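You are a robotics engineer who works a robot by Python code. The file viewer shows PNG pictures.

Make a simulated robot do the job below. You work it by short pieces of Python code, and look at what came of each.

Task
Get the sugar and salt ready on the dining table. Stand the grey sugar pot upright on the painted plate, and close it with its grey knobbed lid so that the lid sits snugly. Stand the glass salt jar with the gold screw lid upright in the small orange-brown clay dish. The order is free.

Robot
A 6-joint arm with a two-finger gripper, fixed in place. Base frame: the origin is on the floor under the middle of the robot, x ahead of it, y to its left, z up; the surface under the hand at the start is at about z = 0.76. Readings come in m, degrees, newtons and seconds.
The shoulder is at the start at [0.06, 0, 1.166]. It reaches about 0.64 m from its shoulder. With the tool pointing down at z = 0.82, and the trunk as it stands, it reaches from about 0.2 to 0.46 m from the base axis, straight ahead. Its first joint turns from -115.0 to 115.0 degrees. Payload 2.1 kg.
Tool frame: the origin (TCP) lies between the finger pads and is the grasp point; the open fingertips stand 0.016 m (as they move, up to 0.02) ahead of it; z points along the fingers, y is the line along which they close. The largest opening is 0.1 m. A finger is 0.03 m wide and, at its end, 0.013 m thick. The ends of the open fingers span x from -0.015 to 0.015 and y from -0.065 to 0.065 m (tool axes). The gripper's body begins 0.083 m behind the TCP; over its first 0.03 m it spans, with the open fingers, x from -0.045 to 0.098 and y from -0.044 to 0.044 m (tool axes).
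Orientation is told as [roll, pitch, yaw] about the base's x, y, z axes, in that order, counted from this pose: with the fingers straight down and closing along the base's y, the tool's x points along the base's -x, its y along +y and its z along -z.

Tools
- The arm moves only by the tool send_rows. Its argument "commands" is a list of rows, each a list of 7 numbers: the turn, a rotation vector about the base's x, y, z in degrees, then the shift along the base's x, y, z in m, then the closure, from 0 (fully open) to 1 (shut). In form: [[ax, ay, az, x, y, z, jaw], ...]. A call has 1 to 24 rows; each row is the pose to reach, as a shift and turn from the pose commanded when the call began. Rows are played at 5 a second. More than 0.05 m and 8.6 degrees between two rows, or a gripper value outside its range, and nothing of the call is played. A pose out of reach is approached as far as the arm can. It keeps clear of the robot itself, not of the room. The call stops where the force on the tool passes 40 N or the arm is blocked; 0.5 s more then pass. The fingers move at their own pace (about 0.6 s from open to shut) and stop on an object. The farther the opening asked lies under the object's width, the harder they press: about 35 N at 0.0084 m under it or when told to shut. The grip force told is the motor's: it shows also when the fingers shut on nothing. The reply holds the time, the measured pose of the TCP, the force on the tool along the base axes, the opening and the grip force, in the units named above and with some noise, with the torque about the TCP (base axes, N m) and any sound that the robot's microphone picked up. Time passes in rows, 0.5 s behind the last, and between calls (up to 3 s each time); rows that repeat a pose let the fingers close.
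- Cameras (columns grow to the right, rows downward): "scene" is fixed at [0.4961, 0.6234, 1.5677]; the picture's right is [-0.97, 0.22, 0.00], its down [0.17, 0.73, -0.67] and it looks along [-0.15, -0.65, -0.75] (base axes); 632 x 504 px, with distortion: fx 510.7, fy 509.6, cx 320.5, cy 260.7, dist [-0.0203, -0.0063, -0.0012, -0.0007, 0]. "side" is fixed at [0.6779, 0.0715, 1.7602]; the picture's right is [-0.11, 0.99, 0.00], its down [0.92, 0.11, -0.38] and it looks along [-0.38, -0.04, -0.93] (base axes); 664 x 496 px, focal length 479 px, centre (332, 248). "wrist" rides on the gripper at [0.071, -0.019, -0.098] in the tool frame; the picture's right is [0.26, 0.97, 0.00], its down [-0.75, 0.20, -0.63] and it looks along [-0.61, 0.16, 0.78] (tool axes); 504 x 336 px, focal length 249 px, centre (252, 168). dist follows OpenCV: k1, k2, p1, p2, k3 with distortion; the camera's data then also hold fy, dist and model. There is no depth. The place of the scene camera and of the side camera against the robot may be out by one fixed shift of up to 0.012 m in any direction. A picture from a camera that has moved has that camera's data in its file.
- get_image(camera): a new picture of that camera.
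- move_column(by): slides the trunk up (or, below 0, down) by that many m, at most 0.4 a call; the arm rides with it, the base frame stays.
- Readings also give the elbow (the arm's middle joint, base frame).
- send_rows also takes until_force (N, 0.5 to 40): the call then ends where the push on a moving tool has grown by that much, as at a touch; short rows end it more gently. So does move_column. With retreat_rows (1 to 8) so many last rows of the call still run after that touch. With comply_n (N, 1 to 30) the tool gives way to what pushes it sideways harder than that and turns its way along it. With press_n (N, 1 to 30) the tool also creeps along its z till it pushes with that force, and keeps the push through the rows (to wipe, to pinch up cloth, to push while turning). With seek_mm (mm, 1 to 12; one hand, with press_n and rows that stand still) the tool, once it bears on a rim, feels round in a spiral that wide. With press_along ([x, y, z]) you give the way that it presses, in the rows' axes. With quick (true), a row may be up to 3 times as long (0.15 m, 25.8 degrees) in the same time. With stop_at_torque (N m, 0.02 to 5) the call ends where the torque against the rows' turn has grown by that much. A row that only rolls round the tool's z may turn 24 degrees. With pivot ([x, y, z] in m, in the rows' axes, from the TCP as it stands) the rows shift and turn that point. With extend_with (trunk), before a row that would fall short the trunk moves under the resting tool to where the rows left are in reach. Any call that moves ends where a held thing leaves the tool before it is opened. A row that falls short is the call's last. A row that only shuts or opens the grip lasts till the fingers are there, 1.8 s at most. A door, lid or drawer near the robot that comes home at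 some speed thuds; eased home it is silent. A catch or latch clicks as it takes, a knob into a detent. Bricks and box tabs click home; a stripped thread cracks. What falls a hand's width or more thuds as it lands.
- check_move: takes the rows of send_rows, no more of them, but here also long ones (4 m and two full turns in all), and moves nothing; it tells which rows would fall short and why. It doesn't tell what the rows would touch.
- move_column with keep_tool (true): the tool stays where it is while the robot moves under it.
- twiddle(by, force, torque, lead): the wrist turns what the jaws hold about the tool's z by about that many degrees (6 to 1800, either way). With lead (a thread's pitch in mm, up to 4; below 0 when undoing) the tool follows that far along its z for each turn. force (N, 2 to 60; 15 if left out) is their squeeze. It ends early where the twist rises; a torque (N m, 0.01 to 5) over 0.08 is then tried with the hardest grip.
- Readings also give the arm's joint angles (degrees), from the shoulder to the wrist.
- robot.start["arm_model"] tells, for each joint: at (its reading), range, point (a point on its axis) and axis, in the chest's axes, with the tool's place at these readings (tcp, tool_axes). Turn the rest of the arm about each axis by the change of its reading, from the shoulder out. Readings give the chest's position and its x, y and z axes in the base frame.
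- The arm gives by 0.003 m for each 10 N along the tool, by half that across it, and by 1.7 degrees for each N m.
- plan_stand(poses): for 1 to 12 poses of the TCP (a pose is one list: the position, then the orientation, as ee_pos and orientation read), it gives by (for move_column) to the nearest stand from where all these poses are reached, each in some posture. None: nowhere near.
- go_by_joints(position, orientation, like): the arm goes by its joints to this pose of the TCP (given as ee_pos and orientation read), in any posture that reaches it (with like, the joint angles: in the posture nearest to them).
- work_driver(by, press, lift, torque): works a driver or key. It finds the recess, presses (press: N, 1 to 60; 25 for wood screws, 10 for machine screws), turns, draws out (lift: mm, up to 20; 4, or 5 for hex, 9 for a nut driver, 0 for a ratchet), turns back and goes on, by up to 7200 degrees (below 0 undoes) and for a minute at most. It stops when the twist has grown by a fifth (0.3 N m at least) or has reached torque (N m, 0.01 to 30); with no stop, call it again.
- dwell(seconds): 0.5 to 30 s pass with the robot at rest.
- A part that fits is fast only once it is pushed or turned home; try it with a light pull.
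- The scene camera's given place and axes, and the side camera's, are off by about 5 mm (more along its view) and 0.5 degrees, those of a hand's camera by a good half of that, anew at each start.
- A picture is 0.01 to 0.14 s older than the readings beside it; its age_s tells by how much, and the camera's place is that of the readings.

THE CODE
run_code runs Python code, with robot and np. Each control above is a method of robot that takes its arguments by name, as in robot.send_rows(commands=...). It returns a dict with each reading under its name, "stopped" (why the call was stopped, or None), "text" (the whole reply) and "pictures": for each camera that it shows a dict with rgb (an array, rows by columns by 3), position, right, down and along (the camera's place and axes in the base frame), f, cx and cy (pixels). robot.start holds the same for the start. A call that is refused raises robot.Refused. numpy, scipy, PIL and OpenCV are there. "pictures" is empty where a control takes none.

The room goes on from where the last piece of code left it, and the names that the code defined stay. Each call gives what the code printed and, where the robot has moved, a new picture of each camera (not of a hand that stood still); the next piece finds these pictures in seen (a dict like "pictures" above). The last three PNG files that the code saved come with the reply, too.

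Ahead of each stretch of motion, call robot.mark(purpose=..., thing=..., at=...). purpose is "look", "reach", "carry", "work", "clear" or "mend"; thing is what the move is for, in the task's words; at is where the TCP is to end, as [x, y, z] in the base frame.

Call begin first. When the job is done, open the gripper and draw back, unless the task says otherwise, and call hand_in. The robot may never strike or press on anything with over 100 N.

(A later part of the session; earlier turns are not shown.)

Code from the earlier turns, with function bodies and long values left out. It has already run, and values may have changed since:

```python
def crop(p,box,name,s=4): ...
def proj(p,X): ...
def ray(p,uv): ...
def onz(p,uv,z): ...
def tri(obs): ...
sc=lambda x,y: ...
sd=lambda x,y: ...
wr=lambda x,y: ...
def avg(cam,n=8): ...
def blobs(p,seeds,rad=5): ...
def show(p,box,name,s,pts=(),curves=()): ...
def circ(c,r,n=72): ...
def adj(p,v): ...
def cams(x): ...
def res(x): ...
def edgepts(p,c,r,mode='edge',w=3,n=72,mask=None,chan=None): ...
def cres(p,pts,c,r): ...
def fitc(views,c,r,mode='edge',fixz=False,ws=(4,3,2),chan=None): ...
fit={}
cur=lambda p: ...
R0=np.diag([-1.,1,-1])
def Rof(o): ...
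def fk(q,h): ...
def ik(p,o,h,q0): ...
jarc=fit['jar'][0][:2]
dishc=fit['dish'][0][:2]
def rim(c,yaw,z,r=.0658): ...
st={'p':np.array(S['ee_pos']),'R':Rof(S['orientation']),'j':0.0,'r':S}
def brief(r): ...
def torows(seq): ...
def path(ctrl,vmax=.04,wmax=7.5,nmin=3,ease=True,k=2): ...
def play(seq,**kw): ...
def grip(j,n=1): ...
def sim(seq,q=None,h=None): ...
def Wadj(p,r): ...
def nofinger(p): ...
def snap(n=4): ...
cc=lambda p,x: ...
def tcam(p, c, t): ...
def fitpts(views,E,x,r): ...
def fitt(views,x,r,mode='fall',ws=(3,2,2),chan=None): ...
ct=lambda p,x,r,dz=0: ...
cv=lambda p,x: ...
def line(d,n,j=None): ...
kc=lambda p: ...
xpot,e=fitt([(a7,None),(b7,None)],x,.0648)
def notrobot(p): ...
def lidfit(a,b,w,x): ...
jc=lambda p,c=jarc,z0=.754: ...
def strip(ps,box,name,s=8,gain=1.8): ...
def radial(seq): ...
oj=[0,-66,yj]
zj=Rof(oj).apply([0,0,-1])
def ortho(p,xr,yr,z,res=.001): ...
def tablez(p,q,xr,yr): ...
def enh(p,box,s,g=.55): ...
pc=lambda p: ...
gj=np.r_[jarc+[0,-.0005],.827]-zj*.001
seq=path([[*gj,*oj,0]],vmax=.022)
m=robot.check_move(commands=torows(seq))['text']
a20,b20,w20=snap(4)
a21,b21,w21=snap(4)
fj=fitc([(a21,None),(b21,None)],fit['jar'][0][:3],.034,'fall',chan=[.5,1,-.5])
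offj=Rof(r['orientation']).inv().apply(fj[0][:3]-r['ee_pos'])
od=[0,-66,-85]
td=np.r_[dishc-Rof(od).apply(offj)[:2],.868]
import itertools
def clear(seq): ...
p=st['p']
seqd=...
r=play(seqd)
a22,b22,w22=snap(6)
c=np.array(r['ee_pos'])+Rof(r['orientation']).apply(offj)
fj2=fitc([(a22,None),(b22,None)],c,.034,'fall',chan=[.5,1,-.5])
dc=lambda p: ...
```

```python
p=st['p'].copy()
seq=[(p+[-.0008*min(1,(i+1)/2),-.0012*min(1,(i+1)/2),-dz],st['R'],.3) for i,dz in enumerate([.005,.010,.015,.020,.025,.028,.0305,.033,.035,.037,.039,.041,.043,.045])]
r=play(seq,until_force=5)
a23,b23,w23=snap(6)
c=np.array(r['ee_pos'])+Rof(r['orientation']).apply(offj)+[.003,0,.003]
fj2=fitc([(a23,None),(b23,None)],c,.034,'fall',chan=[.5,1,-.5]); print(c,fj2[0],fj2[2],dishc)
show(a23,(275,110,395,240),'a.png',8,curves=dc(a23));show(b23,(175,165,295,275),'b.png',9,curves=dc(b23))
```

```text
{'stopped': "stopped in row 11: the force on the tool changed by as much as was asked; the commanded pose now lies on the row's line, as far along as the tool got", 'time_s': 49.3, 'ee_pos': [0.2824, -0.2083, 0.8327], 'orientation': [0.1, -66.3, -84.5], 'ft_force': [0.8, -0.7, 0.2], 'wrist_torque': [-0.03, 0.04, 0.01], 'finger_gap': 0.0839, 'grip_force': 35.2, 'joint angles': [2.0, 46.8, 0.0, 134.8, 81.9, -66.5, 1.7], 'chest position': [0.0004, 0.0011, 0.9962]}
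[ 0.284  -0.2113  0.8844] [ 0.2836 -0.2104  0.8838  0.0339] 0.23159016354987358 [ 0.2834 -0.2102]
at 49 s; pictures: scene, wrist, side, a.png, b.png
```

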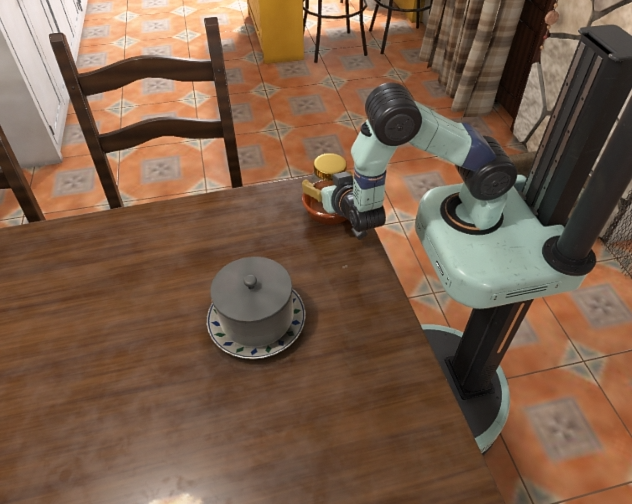

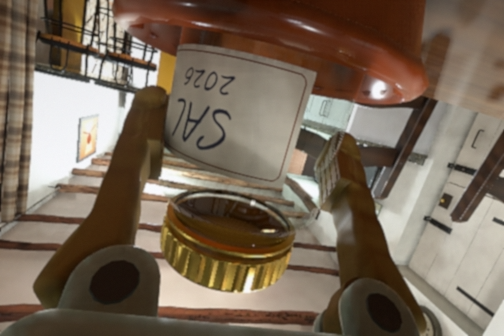

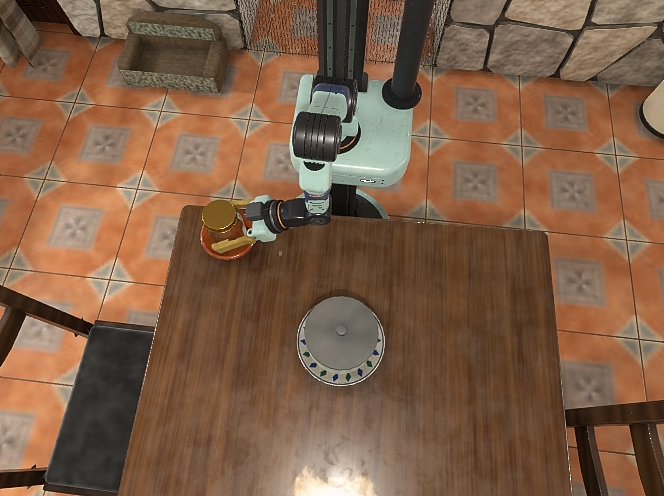

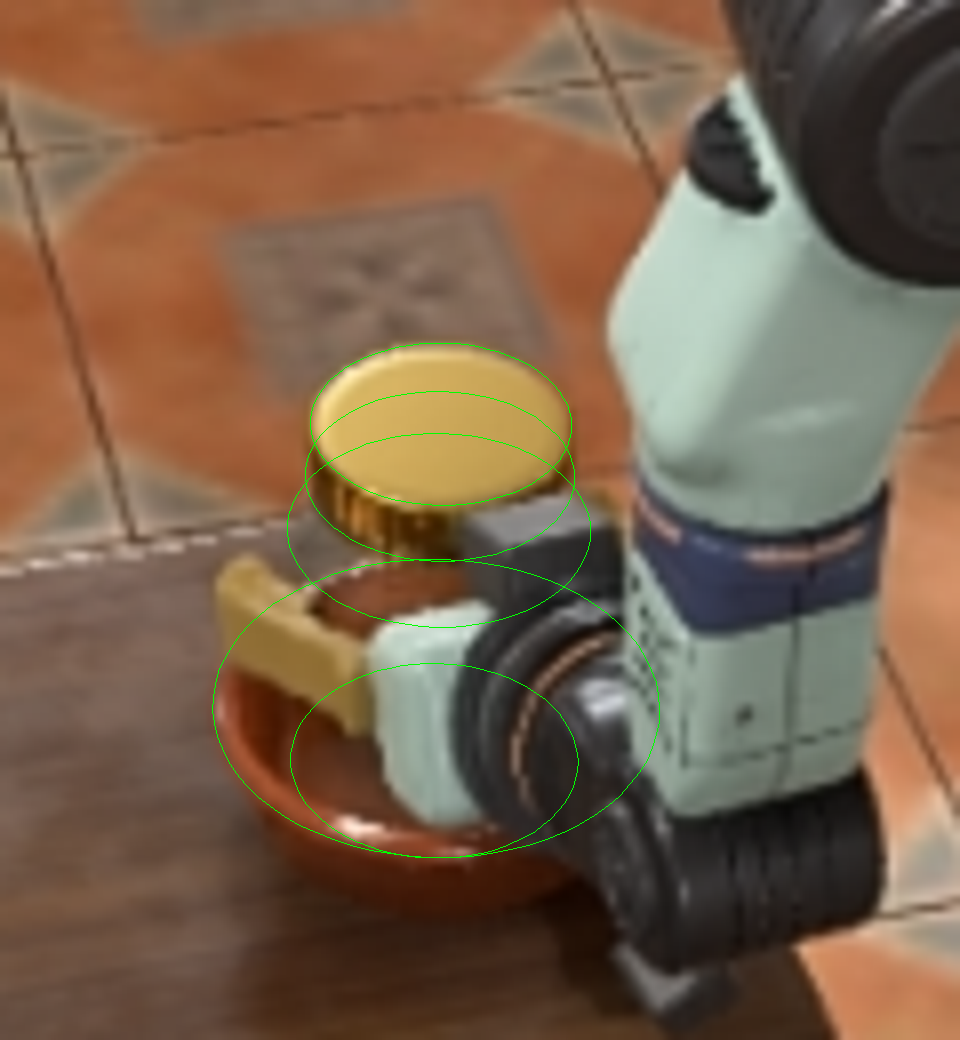

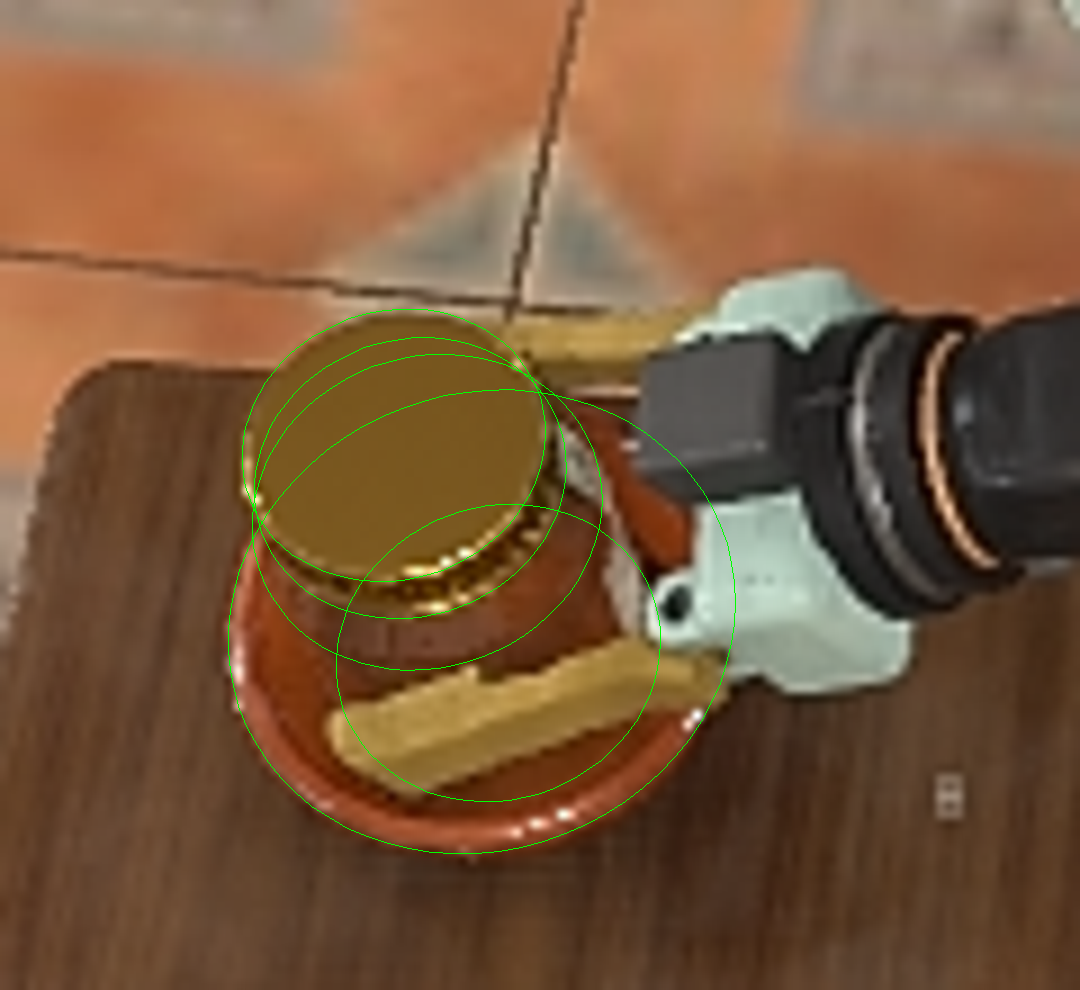

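```python
p=st['p'].copy(); o=list(st['R'].as_euler('xyz',degrees=True)); zt=st['R'].apply([0,0,-1])
e=p-zt*.11+[0,0,.04]
robot.mark(purpose='clear',thing='glass salt jar',at=[float(a) for a in e])
st['j']=0
seq=path([[*(p-zt*.075),*o,0],[*e,*o,0]],vmax=.028)
sim(seq); print(clear(seq).T)
seq=[(p,st['R'],0)]+seq
m=robot.check_move(commands=torows(seq))['text']; print(m)
if 'every row' in m:
    r=play(seq)
    a24,b24,w24=snap(8)
    xj,ej=fitt([(a24,None),(b24,None)],np.r_[fj2[0][:3],0,0],.034,chan=[.5,1,-.5]); print('jar',xj[:3],np.degrees(xj[3:]),ej,dishc)
    print('plate',fitc([(a24,lambda q:q[1]>310),(b24,lambda q:q[1]>325)],fit['plate'][0][:3],.0908,'fall')[0],fit['plate'][0])
    show(b24,(175,165,295,275),'a.png',9,curves=dc(b24)[-1:]);show(a24,(195,130,395,365),'b.png',5,curves=pc(a24));show(b24,(285,285,395,395),'c.png',8,curves=pc(b24))
```

```text
[ 0.281 -0.198  0.837] [  0.1 -66.3 -84.5] 0.0 [ -1.  45.   0. 136.  84. -66.   2.] 0.0
[ 0.279 -0.178  0.848] [  0.1 -66.3 -84.5] 0.0 [ -6.  42.   0. 137.  91. -66.  -1.] 0.0
[ 0.277 -0.156  0.863] [  0.1 -66.3 -84.5] 0.0 [-13.  38.   0. 138.  99. -67.  -5.] 0.0
[ 0.275 -0.136  0.881] [  0.1 -66.3 -84.5] 0.0 [-18.  33.   0. 138. 106. -69. -10.] 0.0
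[ 0.274 -0.12   0.899] [  0.1 -66.3 -84.5] 0.0 [-23.  28.   0. 137. 113. -71. -15.] 0.0
[ 0.273 -0.111  0.912] [  0.1 -66.3 -84.5] 0.0 [-25.  25.   0. 136. 116. -74. -19.] 0.0
[ 0.273 -0.108  0.917] [  0.1 -66.3 -84.5] 0.0 [-26.  24.   0. 136. 117. -74. -20.] 0.0
[[0.115 0.115 0.117 0.119 0.124 0.127 0.129]
 [0.022 0.033 0.048 0.066 0.086 0.1   0.105]
 [0.027 0.038 0.053 0.07  0.089 0.102 0.107]]
every row is in reach
{'stopped': None, 'time_s': 51.7, 'ee_pos': [0.2731, -0.1071, 0.9152], 'orientation': [0.2, -65.9, -85.0], 'ft_force': [-0.3, 0.1, 0.6], 'wrist_torque': [0.0, 0.0, 0.02], 'finger_gap': 0.0998, 'grip_force': 0.1, 'joint angles': [-25.5, 23.9, 0.0, 135.2, 117.2, -74.5, -20.3], 'chest position': [0.0004, 0.0011, 0.9962]}
jar [ 0.2846 -0.2103  0.883 ] [-0.9843 -0.342 ] 0.2270687758969751 [ 0.2834 -0.2102]
plate [0.4877 0.0619 0.7748 0.0908] [0.4878 0.0621 0.7762 0.0908]
at 52 s; pictures: scene, wrist, side, a.png, b.png, c.png
```

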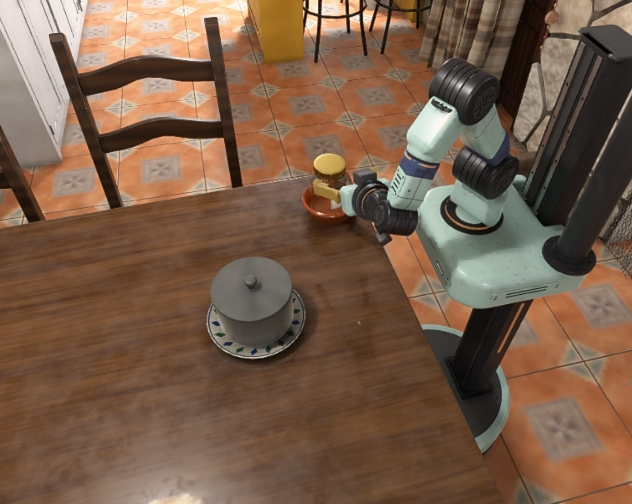

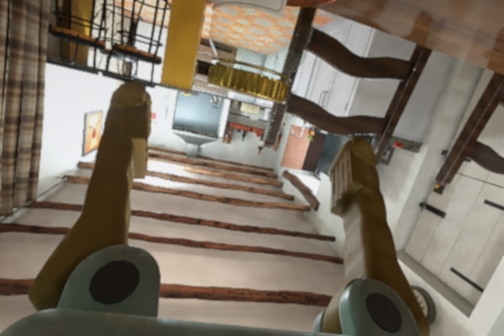

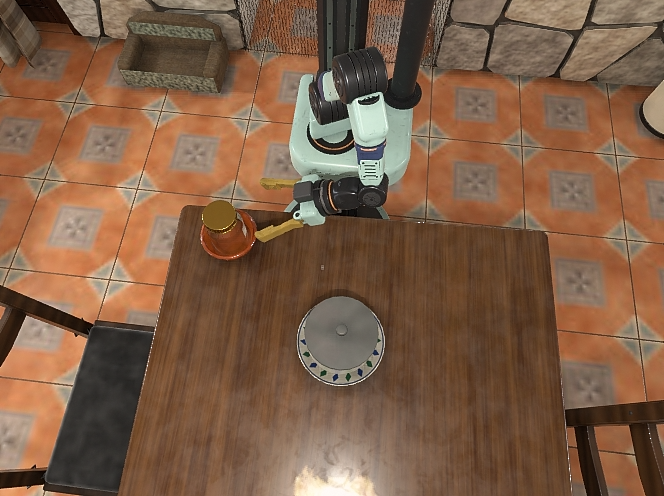

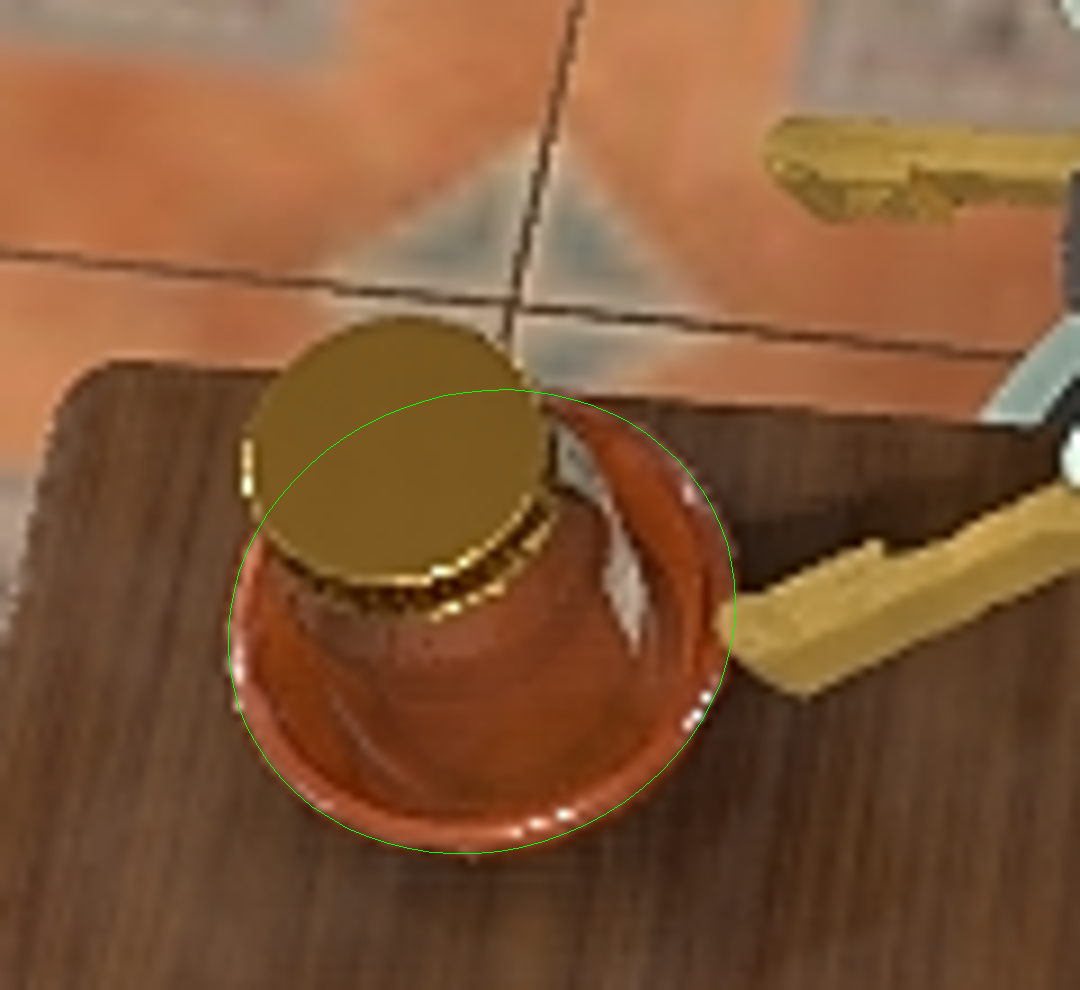

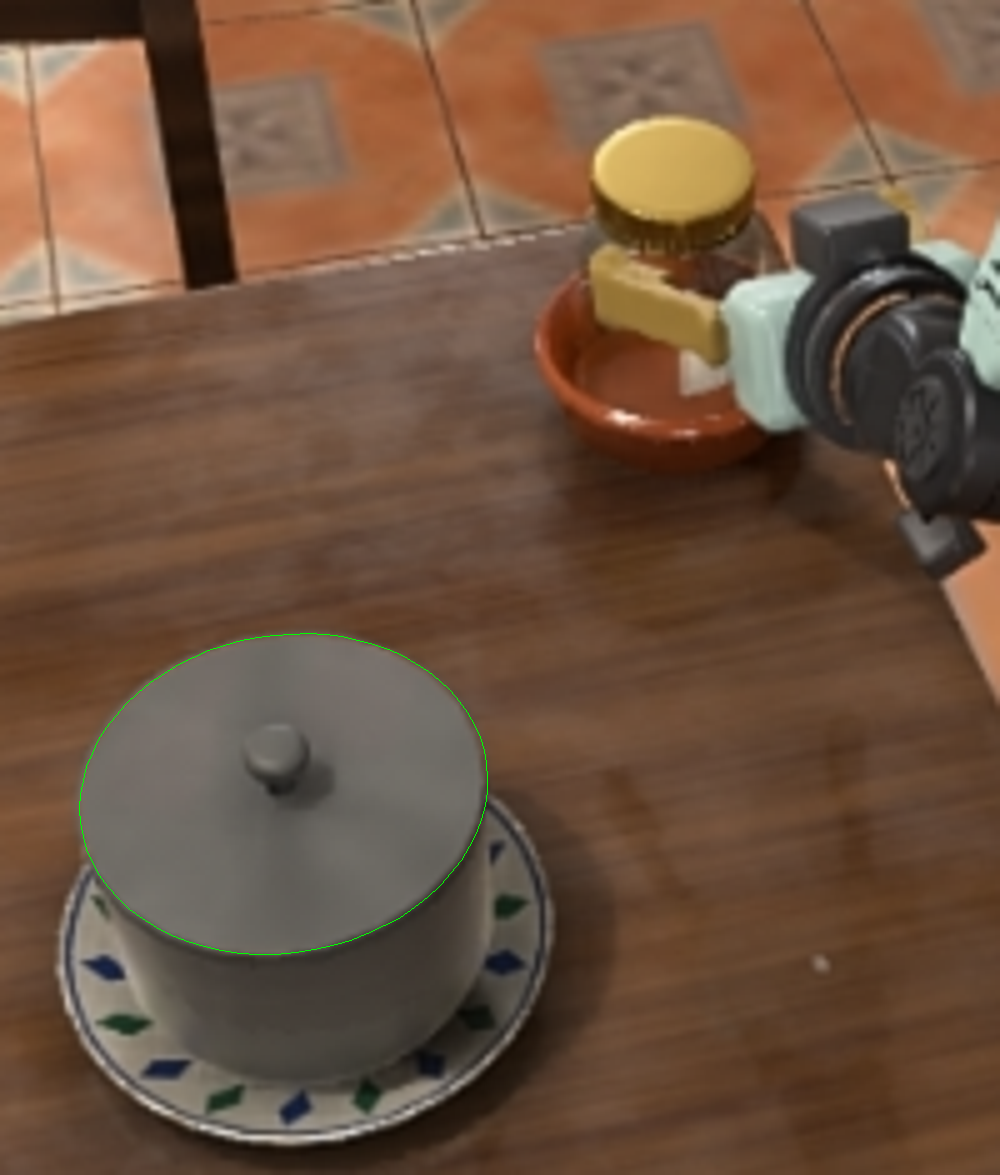

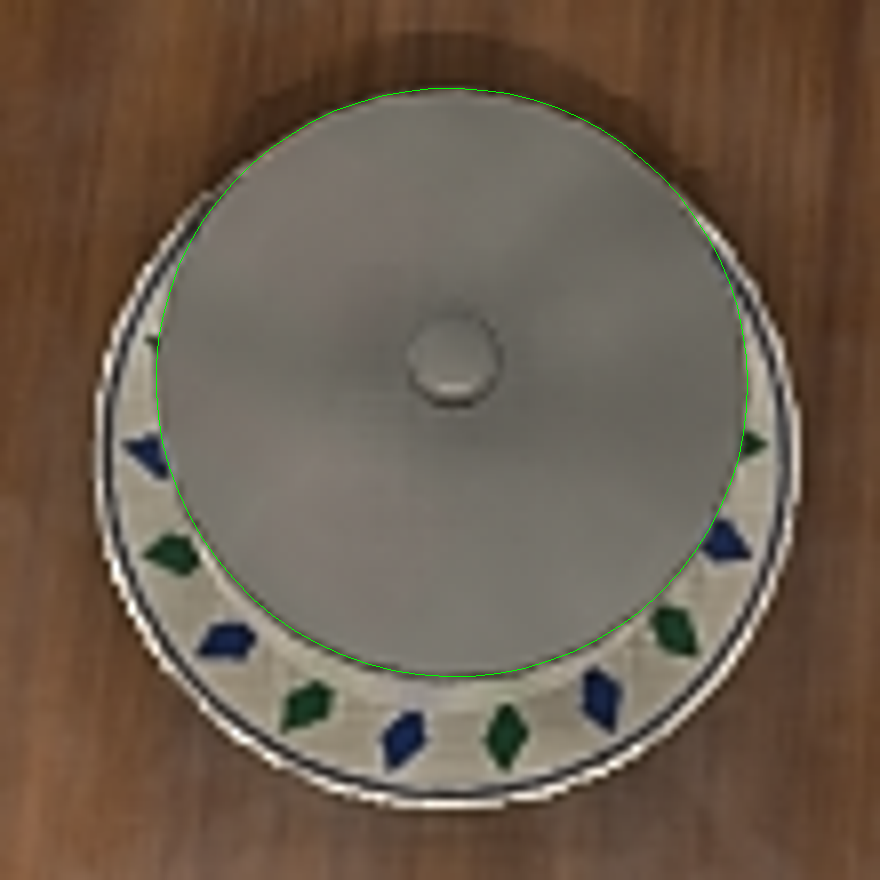

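Request:
hand_in()

```text
Handed in.
```

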